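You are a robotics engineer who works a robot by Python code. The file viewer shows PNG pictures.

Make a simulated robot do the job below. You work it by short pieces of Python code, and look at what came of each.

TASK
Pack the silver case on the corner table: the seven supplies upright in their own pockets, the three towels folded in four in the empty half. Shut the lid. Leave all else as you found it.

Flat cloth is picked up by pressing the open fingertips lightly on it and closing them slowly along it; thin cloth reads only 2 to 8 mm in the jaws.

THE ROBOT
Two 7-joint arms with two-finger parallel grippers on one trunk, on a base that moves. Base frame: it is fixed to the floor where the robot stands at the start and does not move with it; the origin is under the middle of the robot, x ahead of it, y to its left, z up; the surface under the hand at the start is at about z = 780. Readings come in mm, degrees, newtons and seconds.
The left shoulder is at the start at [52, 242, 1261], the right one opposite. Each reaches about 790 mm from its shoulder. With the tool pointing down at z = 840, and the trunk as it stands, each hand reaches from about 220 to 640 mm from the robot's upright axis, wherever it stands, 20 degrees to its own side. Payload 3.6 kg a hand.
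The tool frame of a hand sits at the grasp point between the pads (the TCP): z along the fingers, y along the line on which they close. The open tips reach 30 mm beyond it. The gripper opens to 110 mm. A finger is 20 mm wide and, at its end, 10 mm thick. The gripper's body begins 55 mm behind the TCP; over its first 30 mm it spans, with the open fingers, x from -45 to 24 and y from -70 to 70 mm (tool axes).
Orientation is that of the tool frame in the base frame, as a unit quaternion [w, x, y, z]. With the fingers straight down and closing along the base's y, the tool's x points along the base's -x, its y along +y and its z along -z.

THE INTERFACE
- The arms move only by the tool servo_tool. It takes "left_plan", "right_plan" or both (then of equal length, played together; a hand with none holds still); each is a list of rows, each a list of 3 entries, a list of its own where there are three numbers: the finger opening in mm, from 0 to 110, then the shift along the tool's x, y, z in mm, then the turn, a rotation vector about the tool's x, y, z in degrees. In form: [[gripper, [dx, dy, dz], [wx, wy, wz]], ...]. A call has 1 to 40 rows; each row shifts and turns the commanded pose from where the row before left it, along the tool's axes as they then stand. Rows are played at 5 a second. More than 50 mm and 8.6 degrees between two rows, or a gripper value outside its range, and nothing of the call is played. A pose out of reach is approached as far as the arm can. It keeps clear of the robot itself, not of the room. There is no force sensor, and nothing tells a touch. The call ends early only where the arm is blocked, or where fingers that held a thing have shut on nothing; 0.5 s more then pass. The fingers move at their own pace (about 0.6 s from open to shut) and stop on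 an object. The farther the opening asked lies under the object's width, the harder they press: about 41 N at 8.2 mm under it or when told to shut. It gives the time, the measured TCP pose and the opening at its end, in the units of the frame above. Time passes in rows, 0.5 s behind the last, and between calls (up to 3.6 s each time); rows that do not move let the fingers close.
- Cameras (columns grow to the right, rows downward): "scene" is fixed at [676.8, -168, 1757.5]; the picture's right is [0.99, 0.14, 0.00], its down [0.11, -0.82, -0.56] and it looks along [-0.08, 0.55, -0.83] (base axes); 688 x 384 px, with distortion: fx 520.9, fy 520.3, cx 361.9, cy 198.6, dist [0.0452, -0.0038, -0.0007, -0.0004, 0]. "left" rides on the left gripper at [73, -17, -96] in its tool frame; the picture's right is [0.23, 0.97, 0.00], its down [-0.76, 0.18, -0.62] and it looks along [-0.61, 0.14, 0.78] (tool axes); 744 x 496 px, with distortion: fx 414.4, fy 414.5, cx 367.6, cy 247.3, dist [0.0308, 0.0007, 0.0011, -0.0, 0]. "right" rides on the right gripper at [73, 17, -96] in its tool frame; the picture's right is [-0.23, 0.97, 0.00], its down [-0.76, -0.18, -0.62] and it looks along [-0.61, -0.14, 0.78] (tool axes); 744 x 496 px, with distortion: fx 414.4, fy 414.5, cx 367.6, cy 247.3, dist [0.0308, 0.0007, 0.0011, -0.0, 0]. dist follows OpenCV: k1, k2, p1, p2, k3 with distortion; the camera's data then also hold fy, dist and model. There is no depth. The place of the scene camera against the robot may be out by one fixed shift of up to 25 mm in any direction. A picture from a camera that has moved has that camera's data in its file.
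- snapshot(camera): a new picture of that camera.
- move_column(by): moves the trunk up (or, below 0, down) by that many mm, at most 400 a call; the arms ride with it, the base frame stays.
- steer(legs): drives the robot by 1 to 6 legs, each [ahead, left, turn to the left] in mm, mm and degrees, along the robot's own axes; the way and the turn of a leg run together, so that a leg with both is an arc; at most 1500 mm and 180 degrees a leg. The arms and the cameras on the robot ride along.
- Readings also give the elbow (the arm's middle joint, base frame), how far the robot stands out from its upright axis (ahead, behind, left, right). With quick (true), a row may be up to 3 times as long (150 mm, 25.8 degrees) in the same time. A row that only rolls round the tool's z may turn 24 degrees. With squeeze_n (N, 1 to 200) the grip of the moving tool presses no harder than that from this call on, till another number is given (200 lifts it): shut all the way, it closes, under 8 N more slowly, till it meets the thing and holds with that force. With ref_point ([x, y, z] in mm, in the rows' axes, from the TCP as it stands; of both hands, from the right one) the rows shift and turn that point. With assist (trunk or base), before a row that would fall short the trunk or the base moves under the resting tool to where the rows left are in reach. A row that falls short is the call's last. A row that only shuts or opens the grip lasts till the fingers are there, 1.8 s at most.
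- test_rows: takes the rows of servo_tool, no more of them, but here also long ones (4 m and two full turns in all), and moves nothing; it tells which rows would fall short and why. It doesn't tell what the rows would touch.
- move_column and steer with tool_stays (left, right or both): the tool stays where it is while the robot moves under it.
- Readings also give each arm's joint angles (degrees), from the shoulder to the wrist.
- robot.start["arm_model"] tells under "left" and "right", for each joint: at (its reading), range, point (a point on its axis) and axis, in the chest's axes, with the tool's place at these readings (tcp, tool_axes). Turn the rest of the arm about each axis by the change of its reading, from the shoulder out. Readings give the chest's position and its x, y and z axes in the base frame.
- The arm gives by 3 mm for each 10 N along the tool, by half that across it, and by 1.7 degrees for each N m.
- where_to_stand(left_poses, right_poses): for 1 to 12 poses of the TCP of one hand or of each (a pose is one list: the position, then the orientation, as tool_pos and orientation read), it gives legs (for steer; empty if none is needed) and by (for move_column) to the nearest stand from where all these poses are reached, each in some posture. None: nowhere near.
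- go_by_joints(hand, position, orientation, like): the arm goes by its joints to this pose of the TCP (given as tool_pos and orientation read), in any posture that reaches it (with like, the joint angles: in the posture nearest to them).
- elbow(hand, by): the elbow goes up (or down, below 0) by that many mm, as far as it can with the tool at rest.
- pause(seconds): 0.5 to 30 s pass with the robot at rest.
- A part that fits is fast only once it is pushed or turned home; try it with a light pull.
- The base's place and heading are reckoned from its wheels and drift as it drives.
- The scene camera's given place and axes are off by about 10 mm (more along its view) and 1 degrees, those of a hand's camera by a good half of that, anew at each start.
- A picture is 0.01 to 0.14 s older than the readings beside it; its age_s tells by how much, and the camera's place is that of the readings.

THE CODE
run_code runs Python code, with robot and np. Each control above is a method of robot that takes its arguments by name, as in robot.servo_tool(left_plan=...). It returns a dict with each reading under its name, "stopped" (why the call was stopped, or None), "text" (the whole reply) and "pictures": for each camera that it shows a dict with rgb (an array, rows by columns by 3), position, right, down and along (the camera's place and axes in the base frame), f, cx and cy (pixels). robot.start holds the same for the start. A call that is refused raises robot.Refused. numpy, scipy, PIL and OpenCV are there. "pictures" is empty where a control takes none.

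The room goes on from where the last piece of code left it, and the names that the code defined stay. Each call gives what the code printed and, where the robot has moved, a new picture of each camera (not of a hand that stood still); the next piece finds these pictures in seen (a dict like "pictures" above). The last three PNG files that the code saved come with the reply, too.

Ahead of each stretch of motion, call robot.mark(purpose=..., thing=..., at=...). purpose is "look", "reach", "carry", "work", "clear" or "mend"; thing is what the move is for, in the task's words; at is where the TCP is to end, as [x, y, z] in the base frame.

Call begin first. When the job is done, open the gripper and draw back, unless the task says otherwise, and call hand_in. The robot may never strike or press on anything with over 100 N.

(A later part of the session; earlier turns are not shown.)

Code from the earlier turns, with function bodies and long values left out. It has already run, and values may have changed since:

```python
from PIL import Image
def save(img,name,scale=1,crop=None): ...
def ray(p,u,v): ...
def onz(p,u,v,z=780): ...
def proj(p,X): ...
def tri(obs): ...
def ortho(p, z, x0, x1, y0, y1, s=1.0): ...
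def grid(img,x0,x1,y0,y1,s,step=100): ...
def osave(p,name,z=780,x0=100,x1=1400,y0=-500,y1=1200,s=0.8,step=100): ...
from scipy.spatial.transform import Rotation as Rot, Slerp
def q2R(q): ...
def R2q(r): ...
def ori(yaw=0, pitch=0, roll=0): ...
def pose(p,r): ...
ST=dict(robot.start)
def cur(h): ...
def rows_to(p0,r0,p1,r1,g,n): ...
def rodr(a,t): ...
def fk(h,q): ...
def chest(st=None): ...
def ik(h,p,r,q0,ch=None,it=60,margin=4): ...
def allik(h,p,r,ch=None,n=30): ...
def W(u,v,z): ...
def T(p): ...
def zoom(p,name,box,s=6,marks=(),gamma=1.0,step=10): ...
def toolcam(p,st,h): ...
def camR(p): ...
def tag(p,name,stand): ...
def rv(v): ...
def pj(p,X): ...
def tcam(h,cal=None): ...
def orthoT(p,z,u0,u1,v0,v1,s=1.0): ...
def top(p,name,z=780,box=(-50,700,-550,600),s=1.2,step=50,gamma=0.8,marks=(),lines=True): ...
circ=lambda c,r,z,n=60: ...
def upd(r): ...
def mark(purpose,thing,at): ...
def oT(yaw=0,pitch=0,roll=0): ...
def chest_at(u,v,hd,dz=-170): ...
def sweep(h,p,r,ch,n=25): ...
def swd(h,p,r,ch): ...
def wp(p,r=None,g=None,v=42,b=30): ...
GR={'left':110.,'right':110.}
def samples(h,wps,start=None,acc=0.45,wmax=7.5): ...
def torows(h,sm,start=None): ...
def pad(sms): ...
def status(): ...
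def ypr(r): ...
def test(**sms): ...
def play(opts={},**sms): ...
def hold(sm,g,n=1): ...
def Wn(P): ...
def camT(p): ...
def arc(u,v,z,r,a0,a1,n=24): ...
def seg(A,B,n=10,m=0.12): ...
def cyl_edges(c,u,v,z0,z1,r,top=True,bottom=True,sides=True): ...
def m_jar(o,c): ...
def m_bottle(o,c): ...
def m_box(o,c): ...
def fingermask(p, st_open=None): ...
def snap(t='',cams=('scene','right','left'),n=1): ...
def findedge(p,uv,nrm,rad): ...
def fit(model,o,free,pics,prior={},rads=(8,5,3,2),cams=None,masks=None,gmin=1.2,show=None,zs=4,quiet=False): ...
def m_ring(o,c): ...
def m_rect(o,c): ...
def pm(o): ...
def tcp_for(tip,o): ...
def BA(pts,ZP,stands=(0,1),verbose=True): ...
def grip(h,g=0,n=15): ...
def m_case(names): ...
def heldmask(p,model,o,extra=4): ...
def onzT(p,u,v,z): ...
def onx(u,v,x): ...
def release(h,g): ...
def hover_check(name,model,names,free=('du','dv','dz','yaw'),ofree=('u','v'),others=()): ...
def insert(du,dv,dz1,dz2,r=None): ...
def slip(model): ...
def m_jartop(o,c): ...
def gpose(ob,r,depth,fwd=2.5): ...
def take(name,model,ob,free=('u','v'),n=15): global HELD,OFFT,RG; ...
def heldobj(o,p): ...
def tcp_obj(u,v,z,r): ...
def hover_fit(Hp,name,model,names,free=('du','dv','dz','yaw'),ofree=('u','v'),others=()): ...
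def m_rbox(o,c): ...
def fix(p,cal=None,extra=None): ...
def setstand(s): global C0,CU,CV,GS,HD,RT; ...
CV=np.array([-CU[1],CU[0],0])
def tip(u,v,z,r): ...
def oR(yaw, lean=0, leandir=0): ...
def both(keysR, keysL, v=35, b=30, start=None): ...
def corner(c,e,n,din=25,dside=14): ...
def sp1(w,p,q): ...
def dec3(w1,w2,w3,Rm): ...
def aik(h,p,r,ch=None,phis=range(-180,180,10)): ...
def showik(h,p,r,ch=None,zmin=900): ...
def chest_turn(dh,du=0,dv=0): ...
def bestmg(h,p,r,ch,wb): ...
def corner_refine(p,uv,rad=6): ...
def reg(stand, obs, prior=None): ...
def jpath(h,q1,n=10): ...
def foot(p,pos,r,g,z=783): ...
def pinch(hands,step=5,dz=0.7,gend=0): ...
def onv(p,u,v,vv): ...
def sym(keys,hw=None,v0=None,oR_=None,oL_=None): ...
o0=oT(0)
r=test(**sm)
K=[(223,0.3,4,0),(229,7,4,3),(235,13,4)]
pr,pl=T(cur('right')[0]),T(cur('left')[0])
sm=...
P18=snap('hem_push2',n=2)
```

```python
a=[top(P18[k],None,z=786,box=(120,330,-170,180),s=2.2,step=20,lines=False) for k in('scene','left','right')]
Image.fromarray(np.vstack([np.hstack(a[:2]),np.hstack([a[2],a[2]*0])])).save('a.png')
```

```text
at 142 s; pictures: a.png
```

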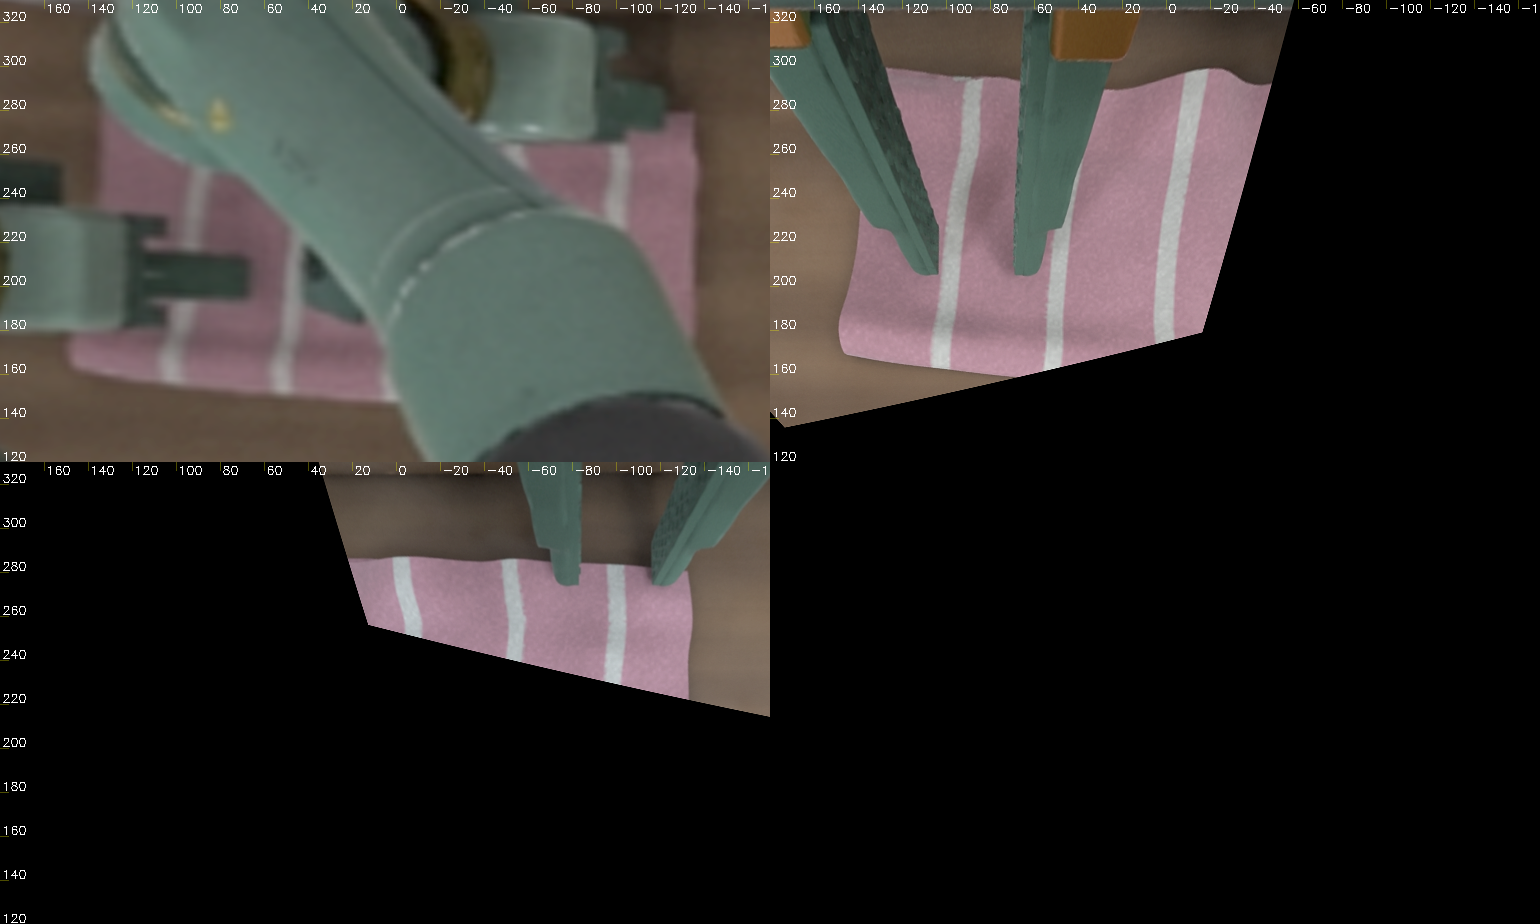

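```python
def pair(c,yaw,sp,lean=0,pR=-5,pL=22,g=0,extra=()):
    # two hands on one crease; c = mid point of the tips, yaw = heading from the left hand to the right hand; lean = fingers lean toward +u (about v)
    a=np.radians(yaw);e=np.array([np.cos(a),np.sin(a),0]);Rl=Rot.from_rotvec(-np.radians(lean)*CV);c=np.array(c,float)
    return (tuple(c+e*sp/2),Rl*oT(yaw,pR),g,*extra),(tuple(c-e*sp/2+[0,0,3]),Rl*oT(yaw,pL),g)
def bothp(ps,start=None): return both([p[0] for p in ps],[p[1] for p in ps],start=start)
SP=95;cc=(223,0.5);yw=-3.5
p_pre=pair((*cc,815),yw,SP,g=40)
pr,pl=T(cur('right')[0]),T(cur('left')[0])
sm_pre=both([((282,-95,825),oT(-1,-2),40,30,20),p_pre[0]],[((190,60,828),oT(-2,14),40),p_pre[1]])
def endof(sm): return {h:s[-1] for h,s in sm.items()}
rest=[pair((*cc,783),yw,SP,g=40,extra=(12,0)),pair((*cc,935),yw,SP,extra=(25,30)),pair((330,35,975),-55,SP,15),pair((480,52,950),-90,SP,42,extra=(30,15)),pair((485,52,905),-90,SP,42,extra=(20,15)),pair((382,52,795),-90,SP,18,extra=(20,))]
sm2=bothp(rest,endof(sm_pre))
r=test(**{h:sm_pre[h]+sm2[h] for h in sm2})
for i,h in enumerate(('right','left')):print(h,[round(swd(h,tip(*a[i][0],a[i][1]),a[i][1],chest())) for a in rest])
```

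```text
41 rows; test: every row is in reach
right [561, 541, 555, 577, 586, 577]
left [408, 376, 423, 556, 566, 552]
at 142 s; pictures: scene
```

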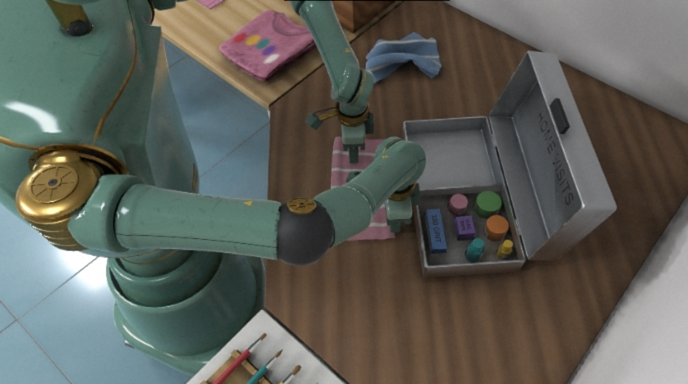

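```python
sm_pre=both([((280,-90,825),oT(-1,-4),40,30,20),p_pre[0]],[((176,55,828),oT(-3,22),40),p_pre[1]])
mark('reach','the pink towel',tip(*rest[0][0][0],rest[0][0][1]))
play(**sm_pre);status();P19=snap('pre_mid',n=2)
a=zoom(P19['right'],None,(150,0,600,300),1.7,[foot(P19['right'],tip(*rest[0][0][0],rest[0][0][1]),rest[0][0][1],40)]);b=zoom(P19['left'],None,(150,0,600,300),1.7,[foot(P19['left'],tip(*rest[0][1][0],rest[0][1][1]),rest[0][1][1],40)])
Image.fromarray(np.hstack([a,b])).save('a.png')
```

```text
right 9 rows; err [ 0.3 -0.2 -0.7] 0.42 open 39.8
left 9 rows; err [ 0.2  0.  -0.3] 0.31 open 40.2
right [273.3  -2.8 844.2] yaw/pitch/roll [-3.3 -4.8 -0.4] open 39.8 q [ 100.    1. -114.   58.  -98.   85. -145.] elb [ 119. -216. 1131.]
left [164.6   4.1 845.5] yaw/pitch/roll [-3.2 22.1 -0.1] open 40.2 q [  95.   12. -108.  109.   82.  -90.  127.] elb [  98.  284. 1110.]
chest [-219.7   -9.4 1150.6] t 144.4
at 144 s; pictures: scene, right, left, a.png
```

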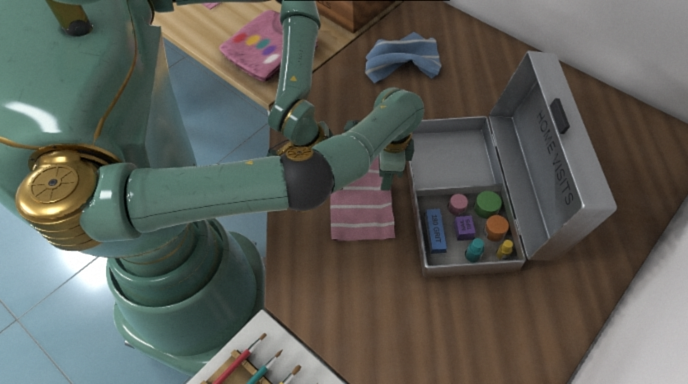

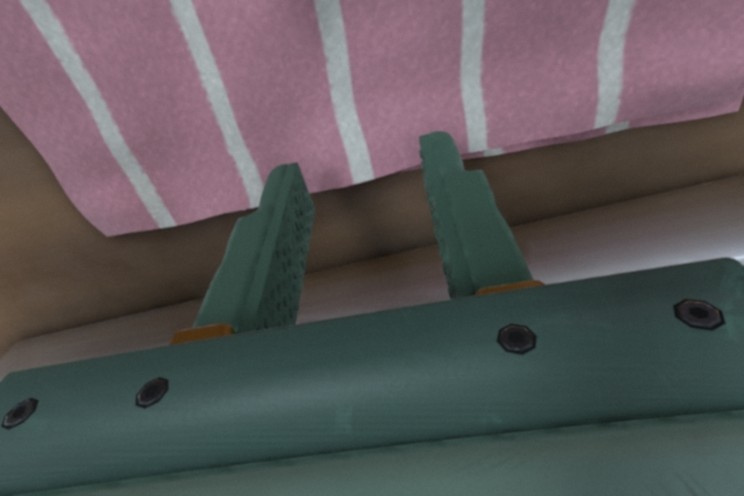

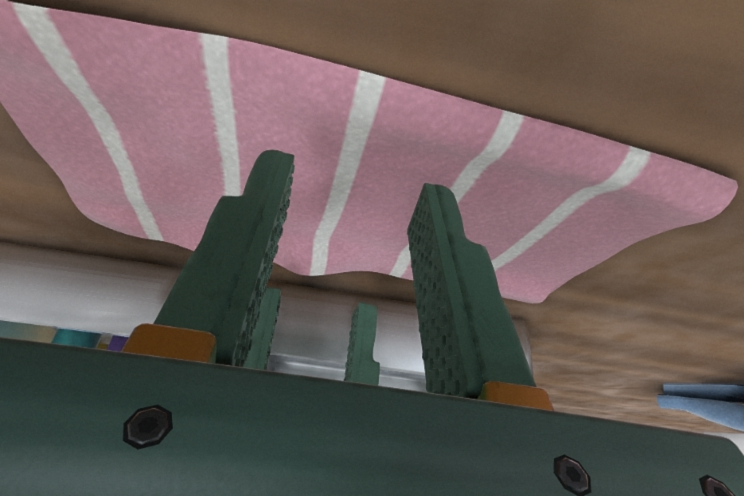

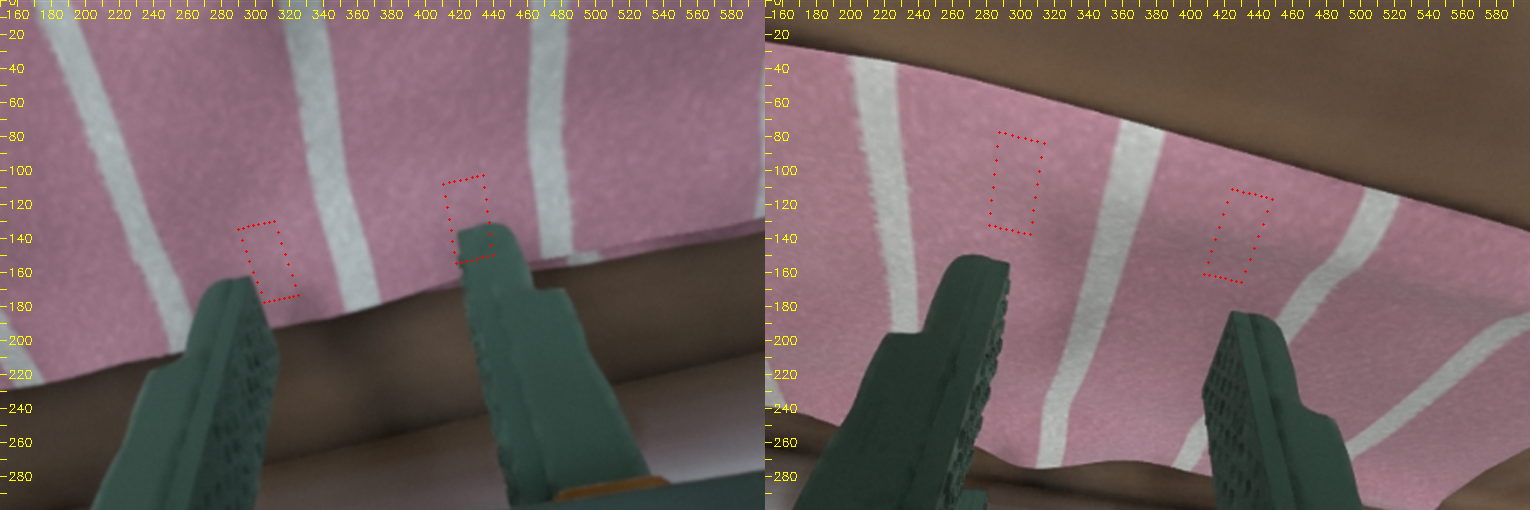

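```python
CMD={}
def touch(keys):
    # keys: hand -> (tip uvz, orientation, opening)
    sm={}
    for h,(t,r,g) in keys.items(): sm[h]=samples(h,[wp(tip(t[0],t[1],t[2]+11,r),r,g,v=15,b=0),wp(tip(*t,r),r,g,v=4)])
    n=max(len(s) for s in sm.values());sm={h:[s[0]]*(n-len(s))+s for h,s in sm.items()}
    play(**sm)
    for h,s in sm.items():CMD[h]=s[-1]
def pinch(hands,step=5,dz=0.0,gend=0):
    n=int(np.ceil(max(ST[h+'_opening']-gend for h in hands)/step));pl={}
    for h in hands:
        g0=ST[h+'_opening'];_,r=cur(h);d=dz[h] if isinstance(dz,dict) else dz;dn=[float(a) for a in r.inv().apply([0,0,-d])]
        pl[h+'_plan']=[[round(float(g0+(gend-g0)*(i+1)/n),1),dn if i==0 else [0,0,0.0],[0,0,0]] for i in range(n)]+[[gend,[0,0,0],[0,0,0]]];GR[h]=gend
        CMD[h]=(CMD[h][0]+[0,0,-d],cur(h)[1],gend)
    r=upd(robot.servo_tool(**pl));print({h:(ST[h+'_opening'],T(cur(h)[0])) for h in hands})
kr,kl=rest[0]
touch({'right':((kr[0][0]-2,kr[0][1]-1,781.5),kr[1],40),'left':((kl[0][0],kl[0][1]+2.5,785.5),kl[1],40)})
```

```text
right 5 rows; err [-0.1  0.   2.4] 0.57 open 39.8
left 5 rows; err [-0.2  0.5  2.4] 0.41 open 40.2
at 146 s; pictures: scene, right, left
```

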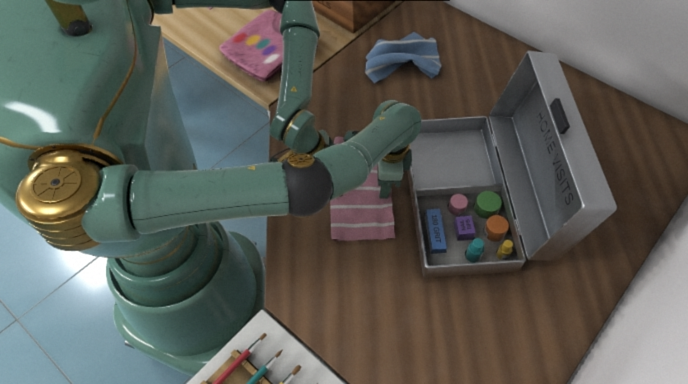

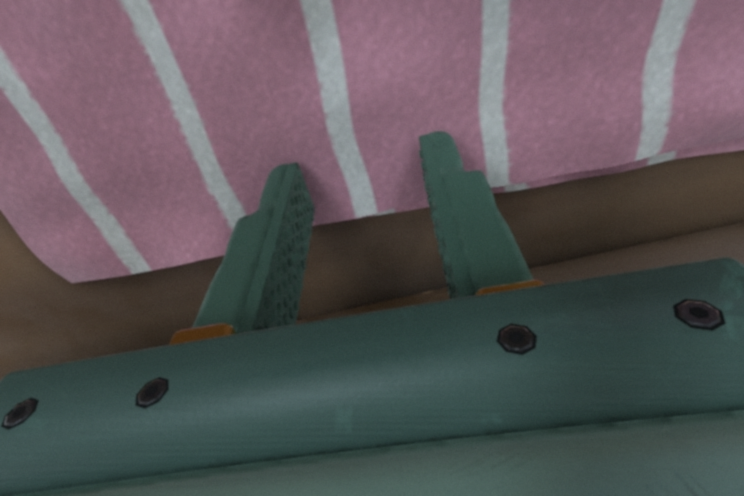

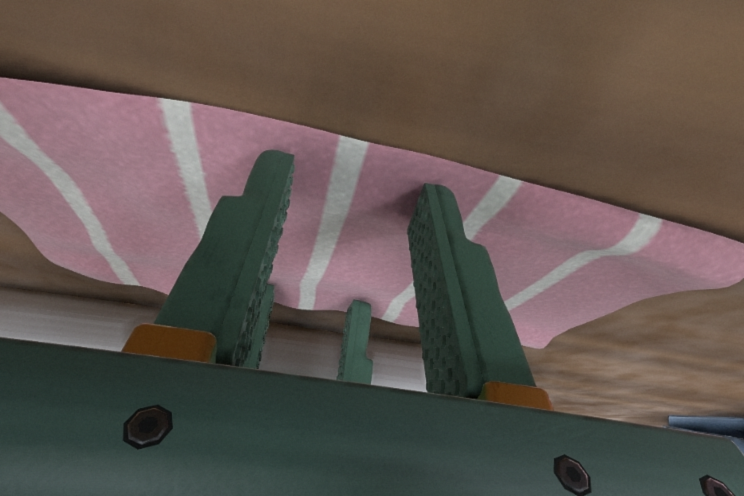

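```python
pinch(('right','left'));P20=snap('pinched_mid',n=2)
```

```text
{'right': (2.3, array([270.7,  -3.4, 814. ])), 'left': (5.5, array([163.9,   6.2, 815.7]))}
at 154 s; pictures: scene, right, left
```

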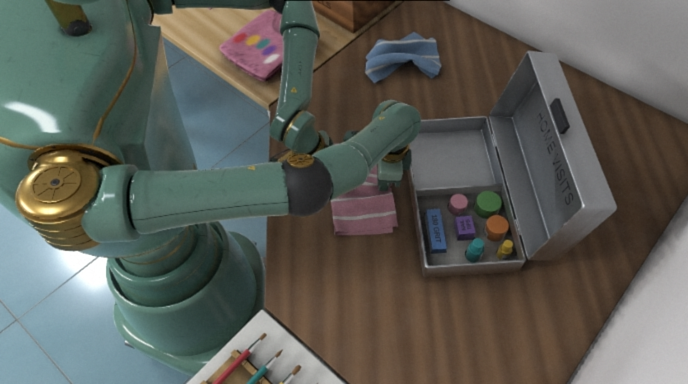

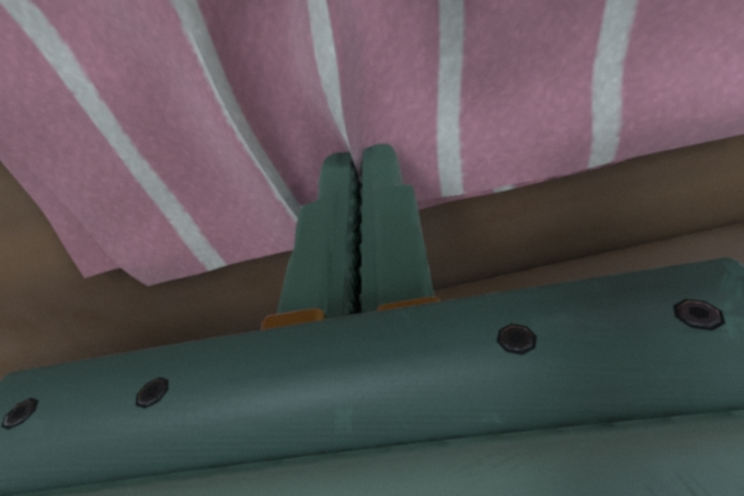

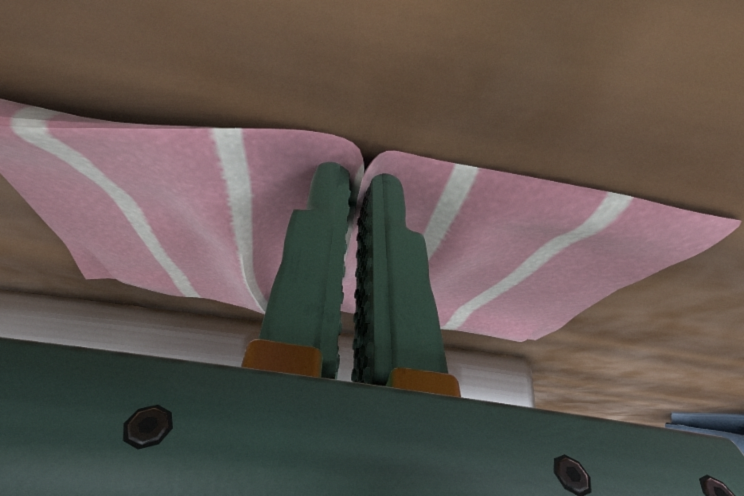

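```python
def playc(sms,opts={}):
    # rows from the last commanded poses (after a press)
    sms=pad(sms);rows={h:torows(h,s,CMD[h]) for h,s in sms.items()};n=len(next(iter(rows.values())))
    for i in range(0,n,40):
        r=upd(robot.servo_tool(**{h+'_plan':rw[i:i+40] for h,rw in rows.items()},**opts))
        if r.get('stopped'): print(r['text']);break
    for h,s in sms.items():
        GR[h]=s[-1][2];CMD[h]=s[-1];p,rr=cur(h);print(h,n,'rows; err',T(p)-T(s[-1][0]),round(np.degrees((rr.inv()*s[-1][1]).magnitude()),2),'open',ST[h+'_opening'])
mark('work','the pink towel',CMD['right'][0]+[0,0,38])
playc({h:samples(h,[wp(CMD[h][0]+[0,0,38],v=10)],start=CMD[h]) for h in('right','left')})
P21=snap('lift35',n=3)
a=[zoom(P['scene'],None,(315,125,415,250),6,gamma=0.7) for P in(P19,P20,P21)];Image.fromarray(np.hstack(a)).save('a.png')
```

```text
right 5 rows; err [ 0.3 -0.  -0.2] 0.16 open 2.3
left 5 rows; err [-0.1 -0.1  1. ] 0.58 open 5.5
at 156 s; pictures: scene, right, left, a.png
```

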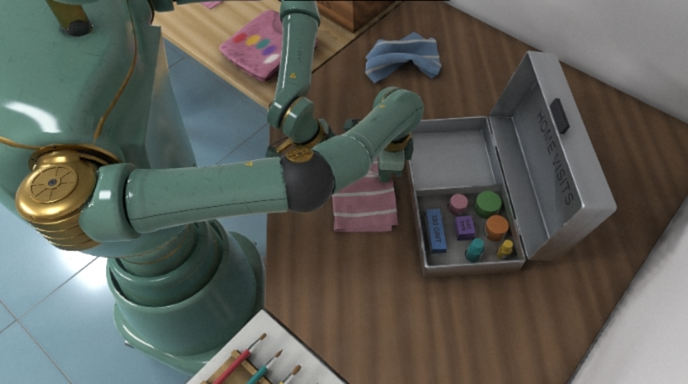

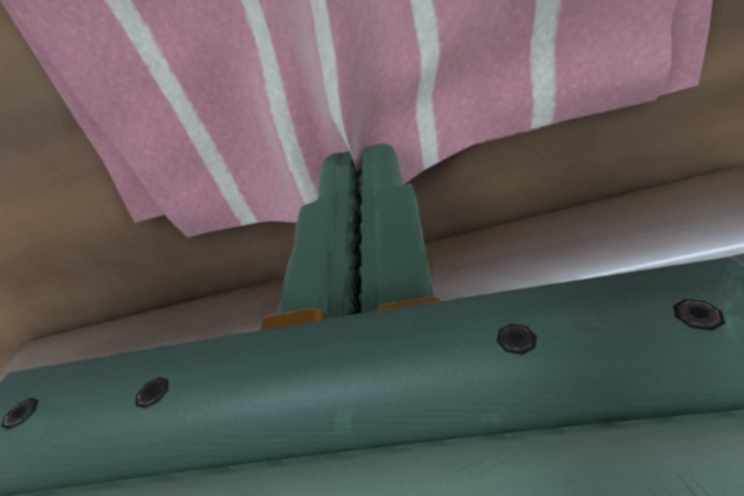

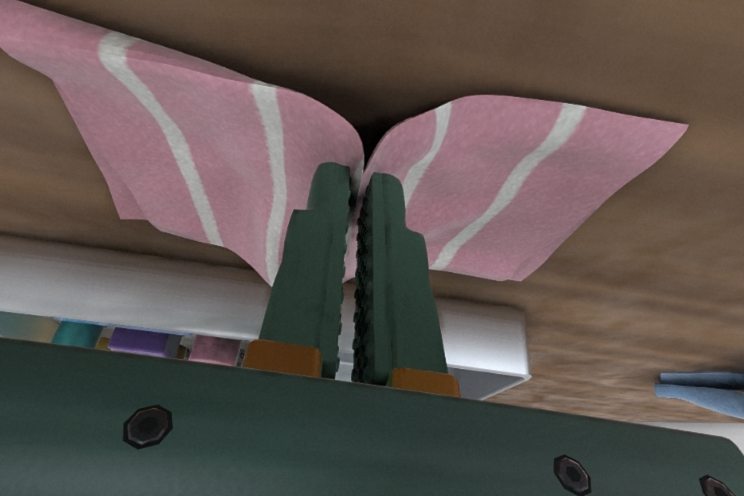

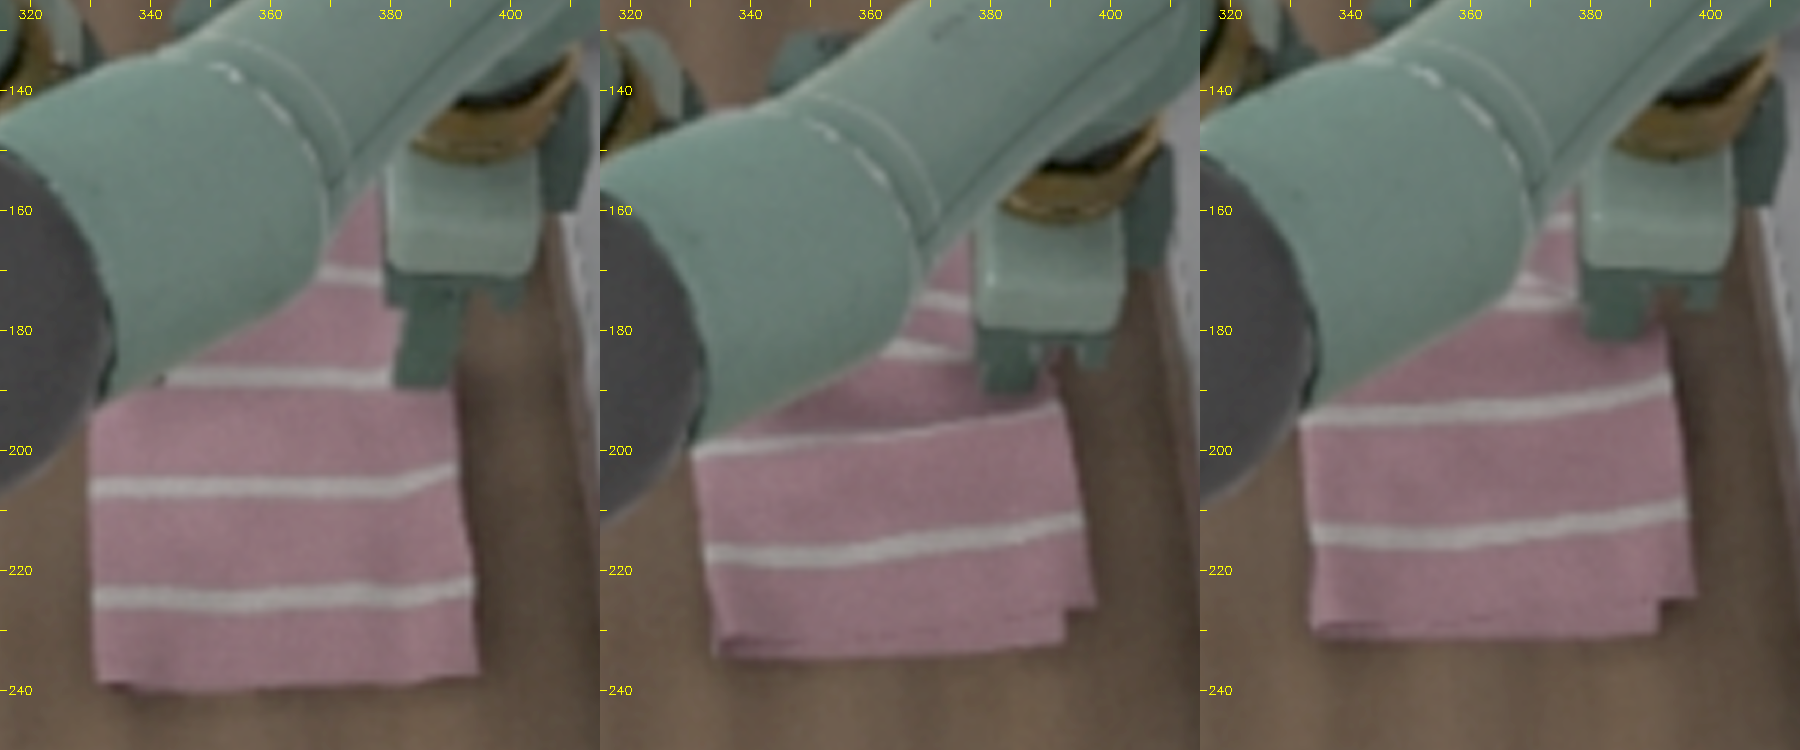

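```python
for P,uvs in((P19,((107,237),(739,110))),(P20,((83,277),(148,286))),(P21,((134,222),(699,85),(187,237),(657,99)))):
    print([onzT(P['right'],*uv,785) for uv in uvs])
print([onzT(P21['left'],*uv,786) for uv in((688,125),(521,280),(120,219))])
```

```text
[array([ 281. , -130.7,  785. ]), array([296.1, 134.2, 785. ])]
[array([ 278.1, -123.9,  785. ]), array([ 289.5, -101.9,  785. ])]
[array([ 275.8, -118.4,  785. ]), array([284.7, 122.7, 785. ]), array([290.1, -99.2, 785. ]), array([285.6, 108.6, 785. ])]
[array([156.6, 118.9, 786. ]), array([286.5, 121.3, 786. ]), array([ 284.1, -119.5,  786. ])]
at 156 s; pictures: none, as the robot has not moved
```

```python
p,r_,_=CMD['right']
mark('mend','the pink towel',p+[0,0,-20])
playc({'right':samples('right',[wp(p+[0,0,-2],r_,56,v=1,b=0),wp(p+[0,0,-20],r_,66,v=7)],start=CMD['right'])})
P22=snap('regrip_open',n=2)
```

```text
right 5 rows; err [-0.   0.3 -0.2] 0.36 open 65.5
at 157 s; pictures: scene, right
```

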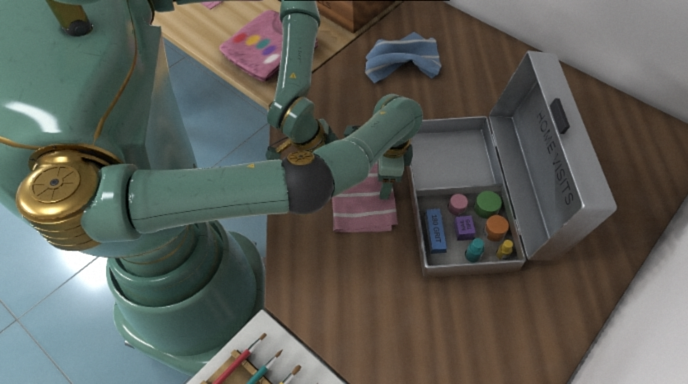

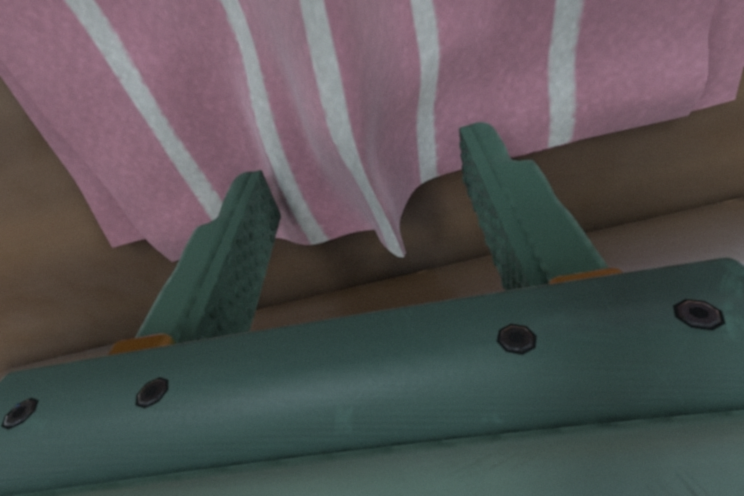

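```python
pinch(('right',),step=7,dz=5);P23=snap('regrip',n=2)
print([onzT(P23['right'],*uv,785) for uv in((134,222),)])
```

```text
{'right': (9.0, array([271.5,  -3.4, 824. ]))}
[array([266.5, -97.5, 785. ])]
at 166 s; pictures: scene, right
```

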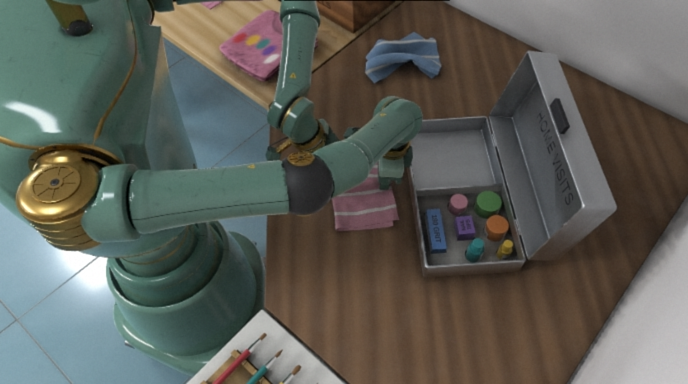

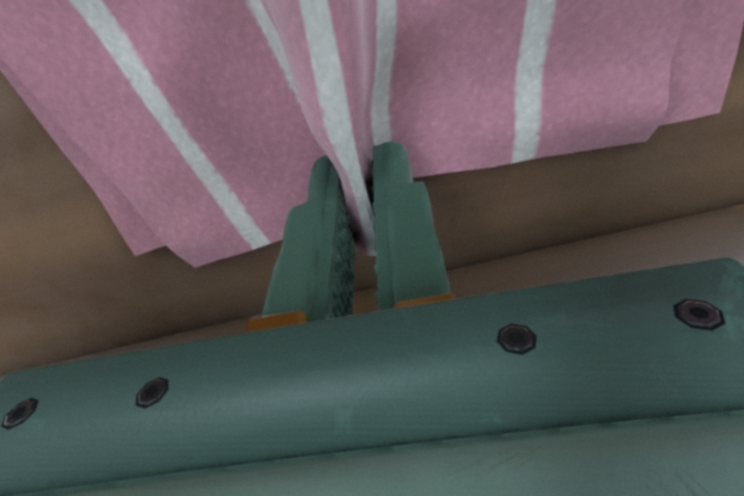

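```python
print([onzT(P23['right'],*uv,785) for uv in((135,256),(721,110),(196,267),(648,141))])
pr,pl=CMD['right'][0],CMD['left'][0];print(T(pr),T(pl))
mark('carry','the pink towel',tip(382,5,800,oT(-90)))
sm={'right':samples('right',[wp(pr+[0,0,125],v=18)],start=CMD['right'])}
n=len(sm['right']);sm['left']=[(pl+(s[0]-pr)*(118/125),CMD['left'][1],0) for s in sm['right']]
playc(sm);P24=snap('hang4',n=2);status()
```

```text
[array([ 280.9, -106.8,  785. ]), array([284.4, 114.7, 785. ]), array([293.2, -85.4, 785. ]), array([288.7,  93.4, 785. ])]
[271.   -3.6 824.4] [164.4   6.6 851.3]
right 8 rows; err [-0.7  0.7  0.4] 0.26 open 9.0
left 8 rows; err [-0.2 -0.5  0.1] 0.52 open 5.5
right [270.4  -2.9 949.8] yaw/pitch/roll [-3.8 -4.9  0.2] open 9.0 q [ 112.    4. -112.   65.  -94.   94. -147.] elb [ 116. -232. 1198.]
left [164.2   6.1 969.4] yaw/pitch/roll [-3.6 22.2  0.3] open 5.5 q [ 111.   15. -101.  114.  103.  -97.  126.] elb [  94.  294. 1199.]
chest [-219.8   -9.1 1150.6] t 168.1
at 169 s; pictures: scene, right, left
```

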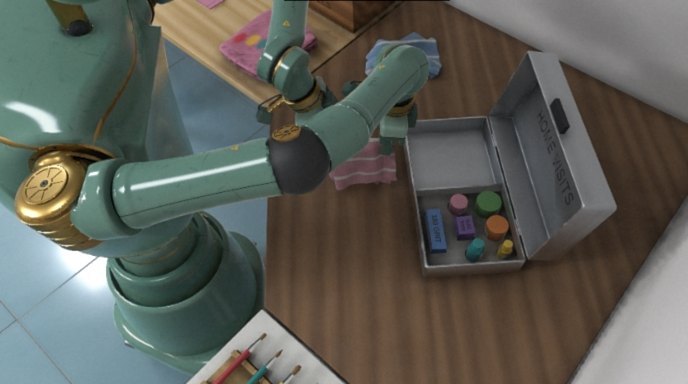

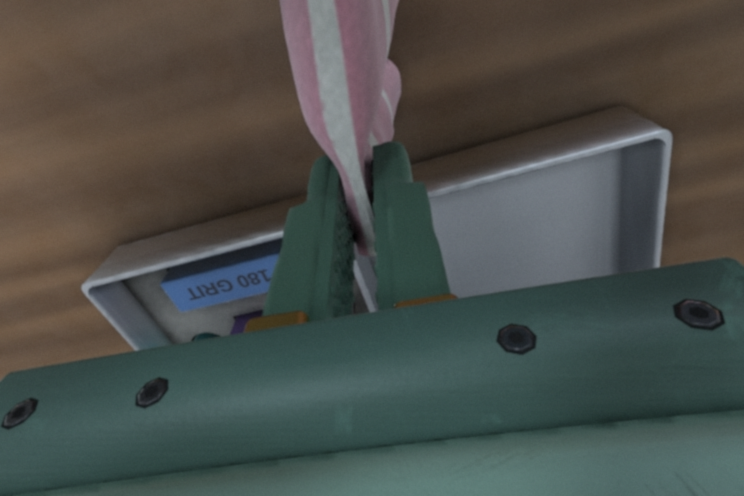

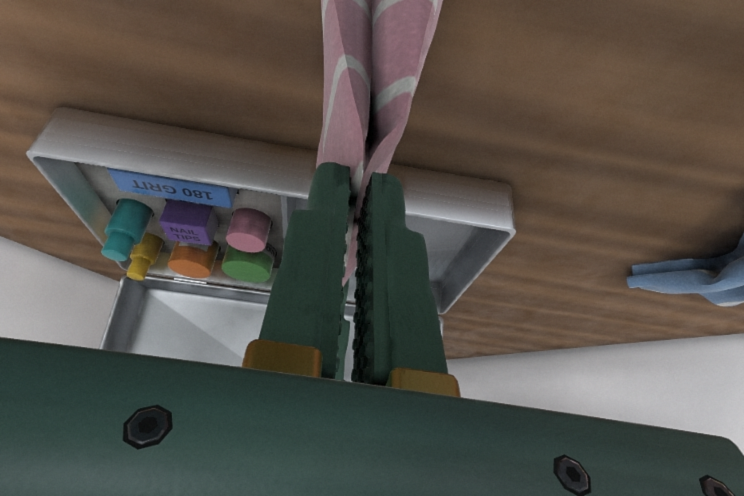

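```python
zoom(P24['scene'],'a.png',(300,100,430,210),8,gamma=0.7)
for uv in((336,190),(397,180),(396,170)):print([onv(P24['scene'],*uv,vv) for vv in(-5,-15)])
```

```text
[array([159.9,  -5. , 783.9]), array([160., -15., 799.])]
[array([296.1,  -5. , 810.4]), array([294.2, -15. , 825.1])]
[array([291.6,  -5. , 848.8]), array([289.7, -15. , 862.9])]
at 169 s; pictures: a.png
```

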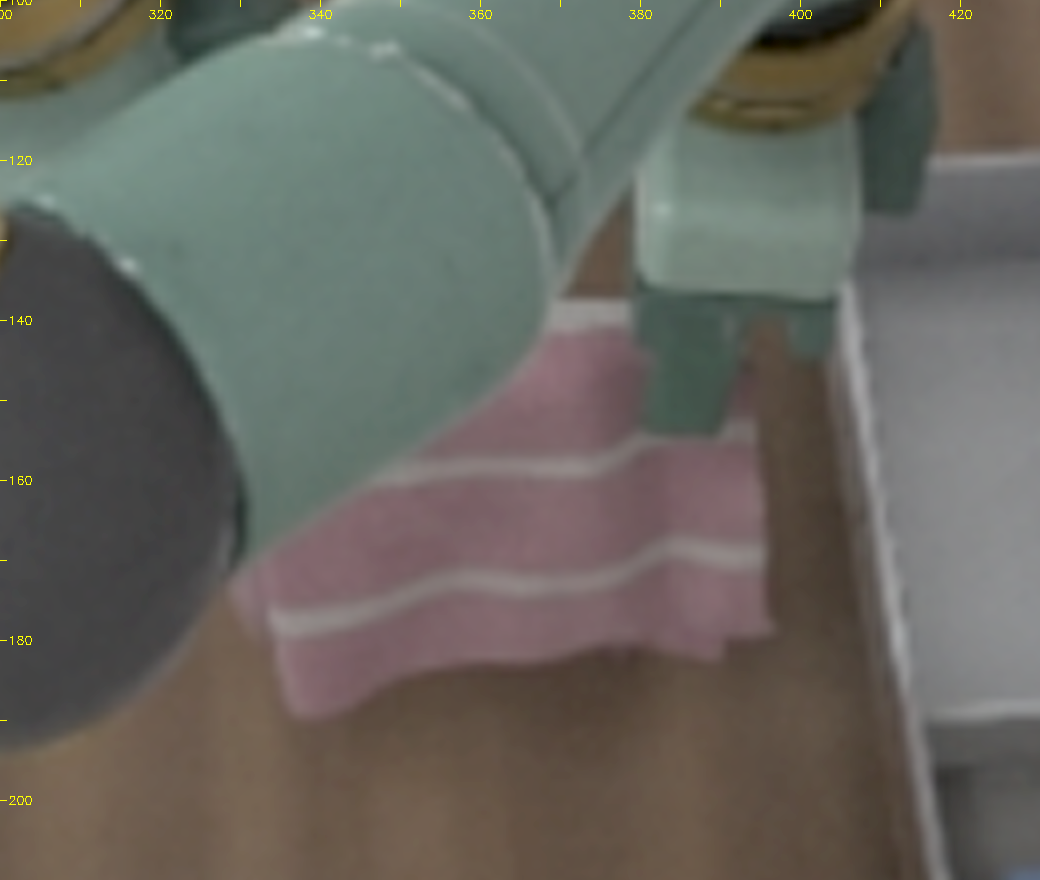

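```python
r=upd(robot.move_column(by=-55,tool_stays='both'));status()
def tipof(h):
    p,r=cur(h);return T(p+30*r.apply([0,0,1])),r
(tr,rr),(tl_,rl)=tipof('right'),tipof('left');print(tr,tl_)
SPn=np.linalg.norm((tr-tl_)[:2]);DZ=tl_[2]-tr[2];print(SPn,DZ)
def pair2(c,yaw,lean,offang,sp=None,g=0,extra=(),pR=-5,pL=22,dz=None):
    sp=sp or SPn;dz=DZ if dz is None else dz
    a=np.radians(yaw);e=np.array([np.cos(a),np.sin(a),0]);Rl=Rot.from_rotvec(-np.radians(lean)*CV);c=np.array(c,float)
    off=dz*np.array([np.sin(np.radians(offang)),0,-np.cos(np.radians(offang))])
    return (tuple(c+e*sp/2+off),Rl*oT(yaw,pR),g,*extra),(tuple(c-e*sp/2),Rl*oT(yaw,pL),g)
path=[pair2((270,15,975),-35,5,5,extra=(35,30)),pair2((380,40,980),-75,25,20,extra=(35,30)),pair2((490,48,962),-90,45,35,extra=(30,12)),pair2((492,48,915),-90,45,35,extra=(15,0))]
lay=[pair2((473,48,893),-90,43,38,extra=(15,15)),pair2((425,48,838),-90,32,55,extra=(18,15)),pair2((386,48,797),-90,20,82,sp=SPn-3,extra=(15,))]
sm=bothp(path);sm2=bothp(lay,endof(sm))
r=test(**{h:sm[h]+sm2[h] for h in sm})
for i,h in enumerate(('right','left')):print(h,[round(swd(h,tip(*a[i][0],a[i][1]),a[i][1],chest())) for a in path+lay])
print([round(np.linalg.norm((a[0]+30*a[1].apply([0,0,1]))-(b[0]+30*b[1].apply([0,0,1])))) for a,b in zip(sm['right']+sm2['right'],sm['left']+sm2['left'])])
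```

```text
right [270.6  -2.8 950.2] yaw/pitch/roll [-3.8 -4.9  0.1] open 9.0 q [ 121.    6. -109.   71.  -94.   99. -145.] elb [ 129. -246. 1177.]
left [165.2   6.3 969.8] yaw/pitch/roll [-3.5 22.2  0.3] open 5.5 q [ 122.   15.  -96.  117.  114. -101.  128.] elb [ 105.  296. 1184.]
chest [-199.2   -8.5 1097.4] t 171.0
[268.   -2.6 920.3] [176.5   5.8 942. ]
91.90373930104313 21.714700672152617
31 rows; test: every row is in reach
right [535, 538, 569, 572, 562, 556, 564]
left [374, 461, 537, 540, 528, 515, 519]
[94, 93, 92, 92, 93, 94, 93, 91, 91, 92, 94, 95, 95, 95, 94, 94, 94, 94, 94, 94, 94, 94, 94, 94, 94, 94, 94, 93, 92, 92, 92]
at 171 s; pictures: scene
```

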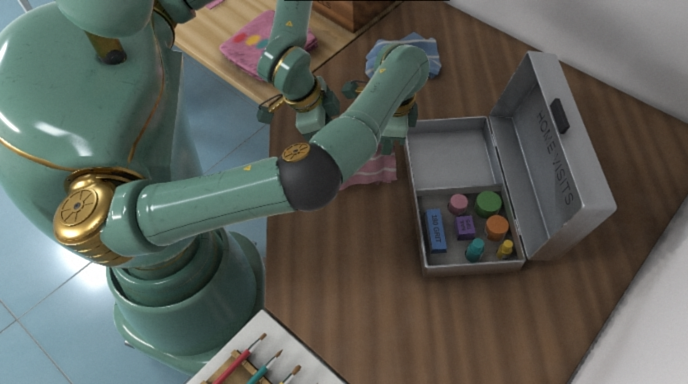

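```python
mark('carry','the pink towel',sm2['right'][-1][0])
play(**sm);P25=snap('over_half',n=2);status()
```

```text
right 20 rows; err [ 0.1  0.3 -0.9] 0.24 open 3.5
left 20 rows; err [-0.2 -0.6 -2.3] 0.44 open 5.1
right [483.4  -0.3 917.4] yaw/pitch/roll [-89.9  -5.1  44.9] open 3.5 q [ 107.   -0. -108.   48. -129.   57.  -41.] elb [ 139. -211. 1101.]
left [472.2 104.6 932.4] yaw/pitch/roll [-90.1  22.   44.6] open 5.1 q [ 88.  20. -66.  64.  78. -60. -44.] elb [ 102.  326. 1021.]
chest [-198.7   -8.4 1096.9] t 176.2
at 176 s; pictures: scene, right, left
```

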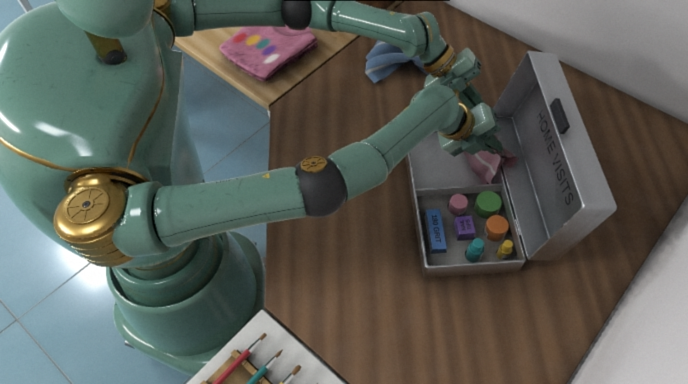

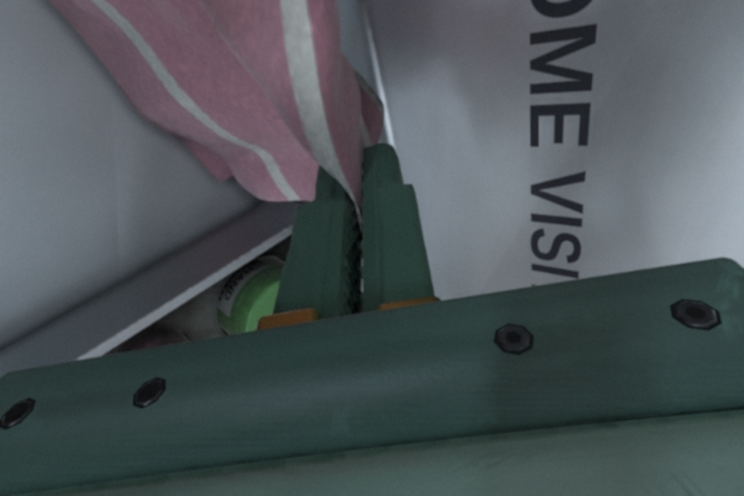

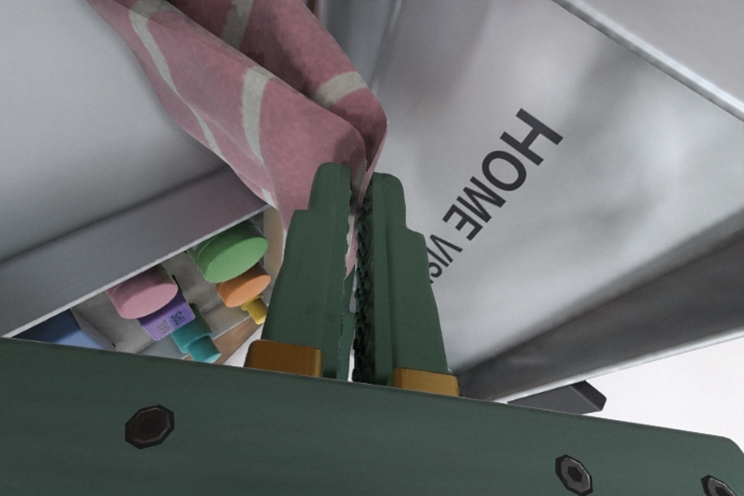

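```python
P25=snap('over_half',n=4)
zoom(P25['scene'],'a.png',(430,90,540,200),9,gamma=0.6);zoom(P25['right'],'b.png',(20,0,440,260),3.3,gamma=0.6);zoom(P25['left'],'c.png',(60,0,440,290),3.3,gamma=0.6)
```

```text
at 176 s; pictures: a.png, b.png, c.png
```

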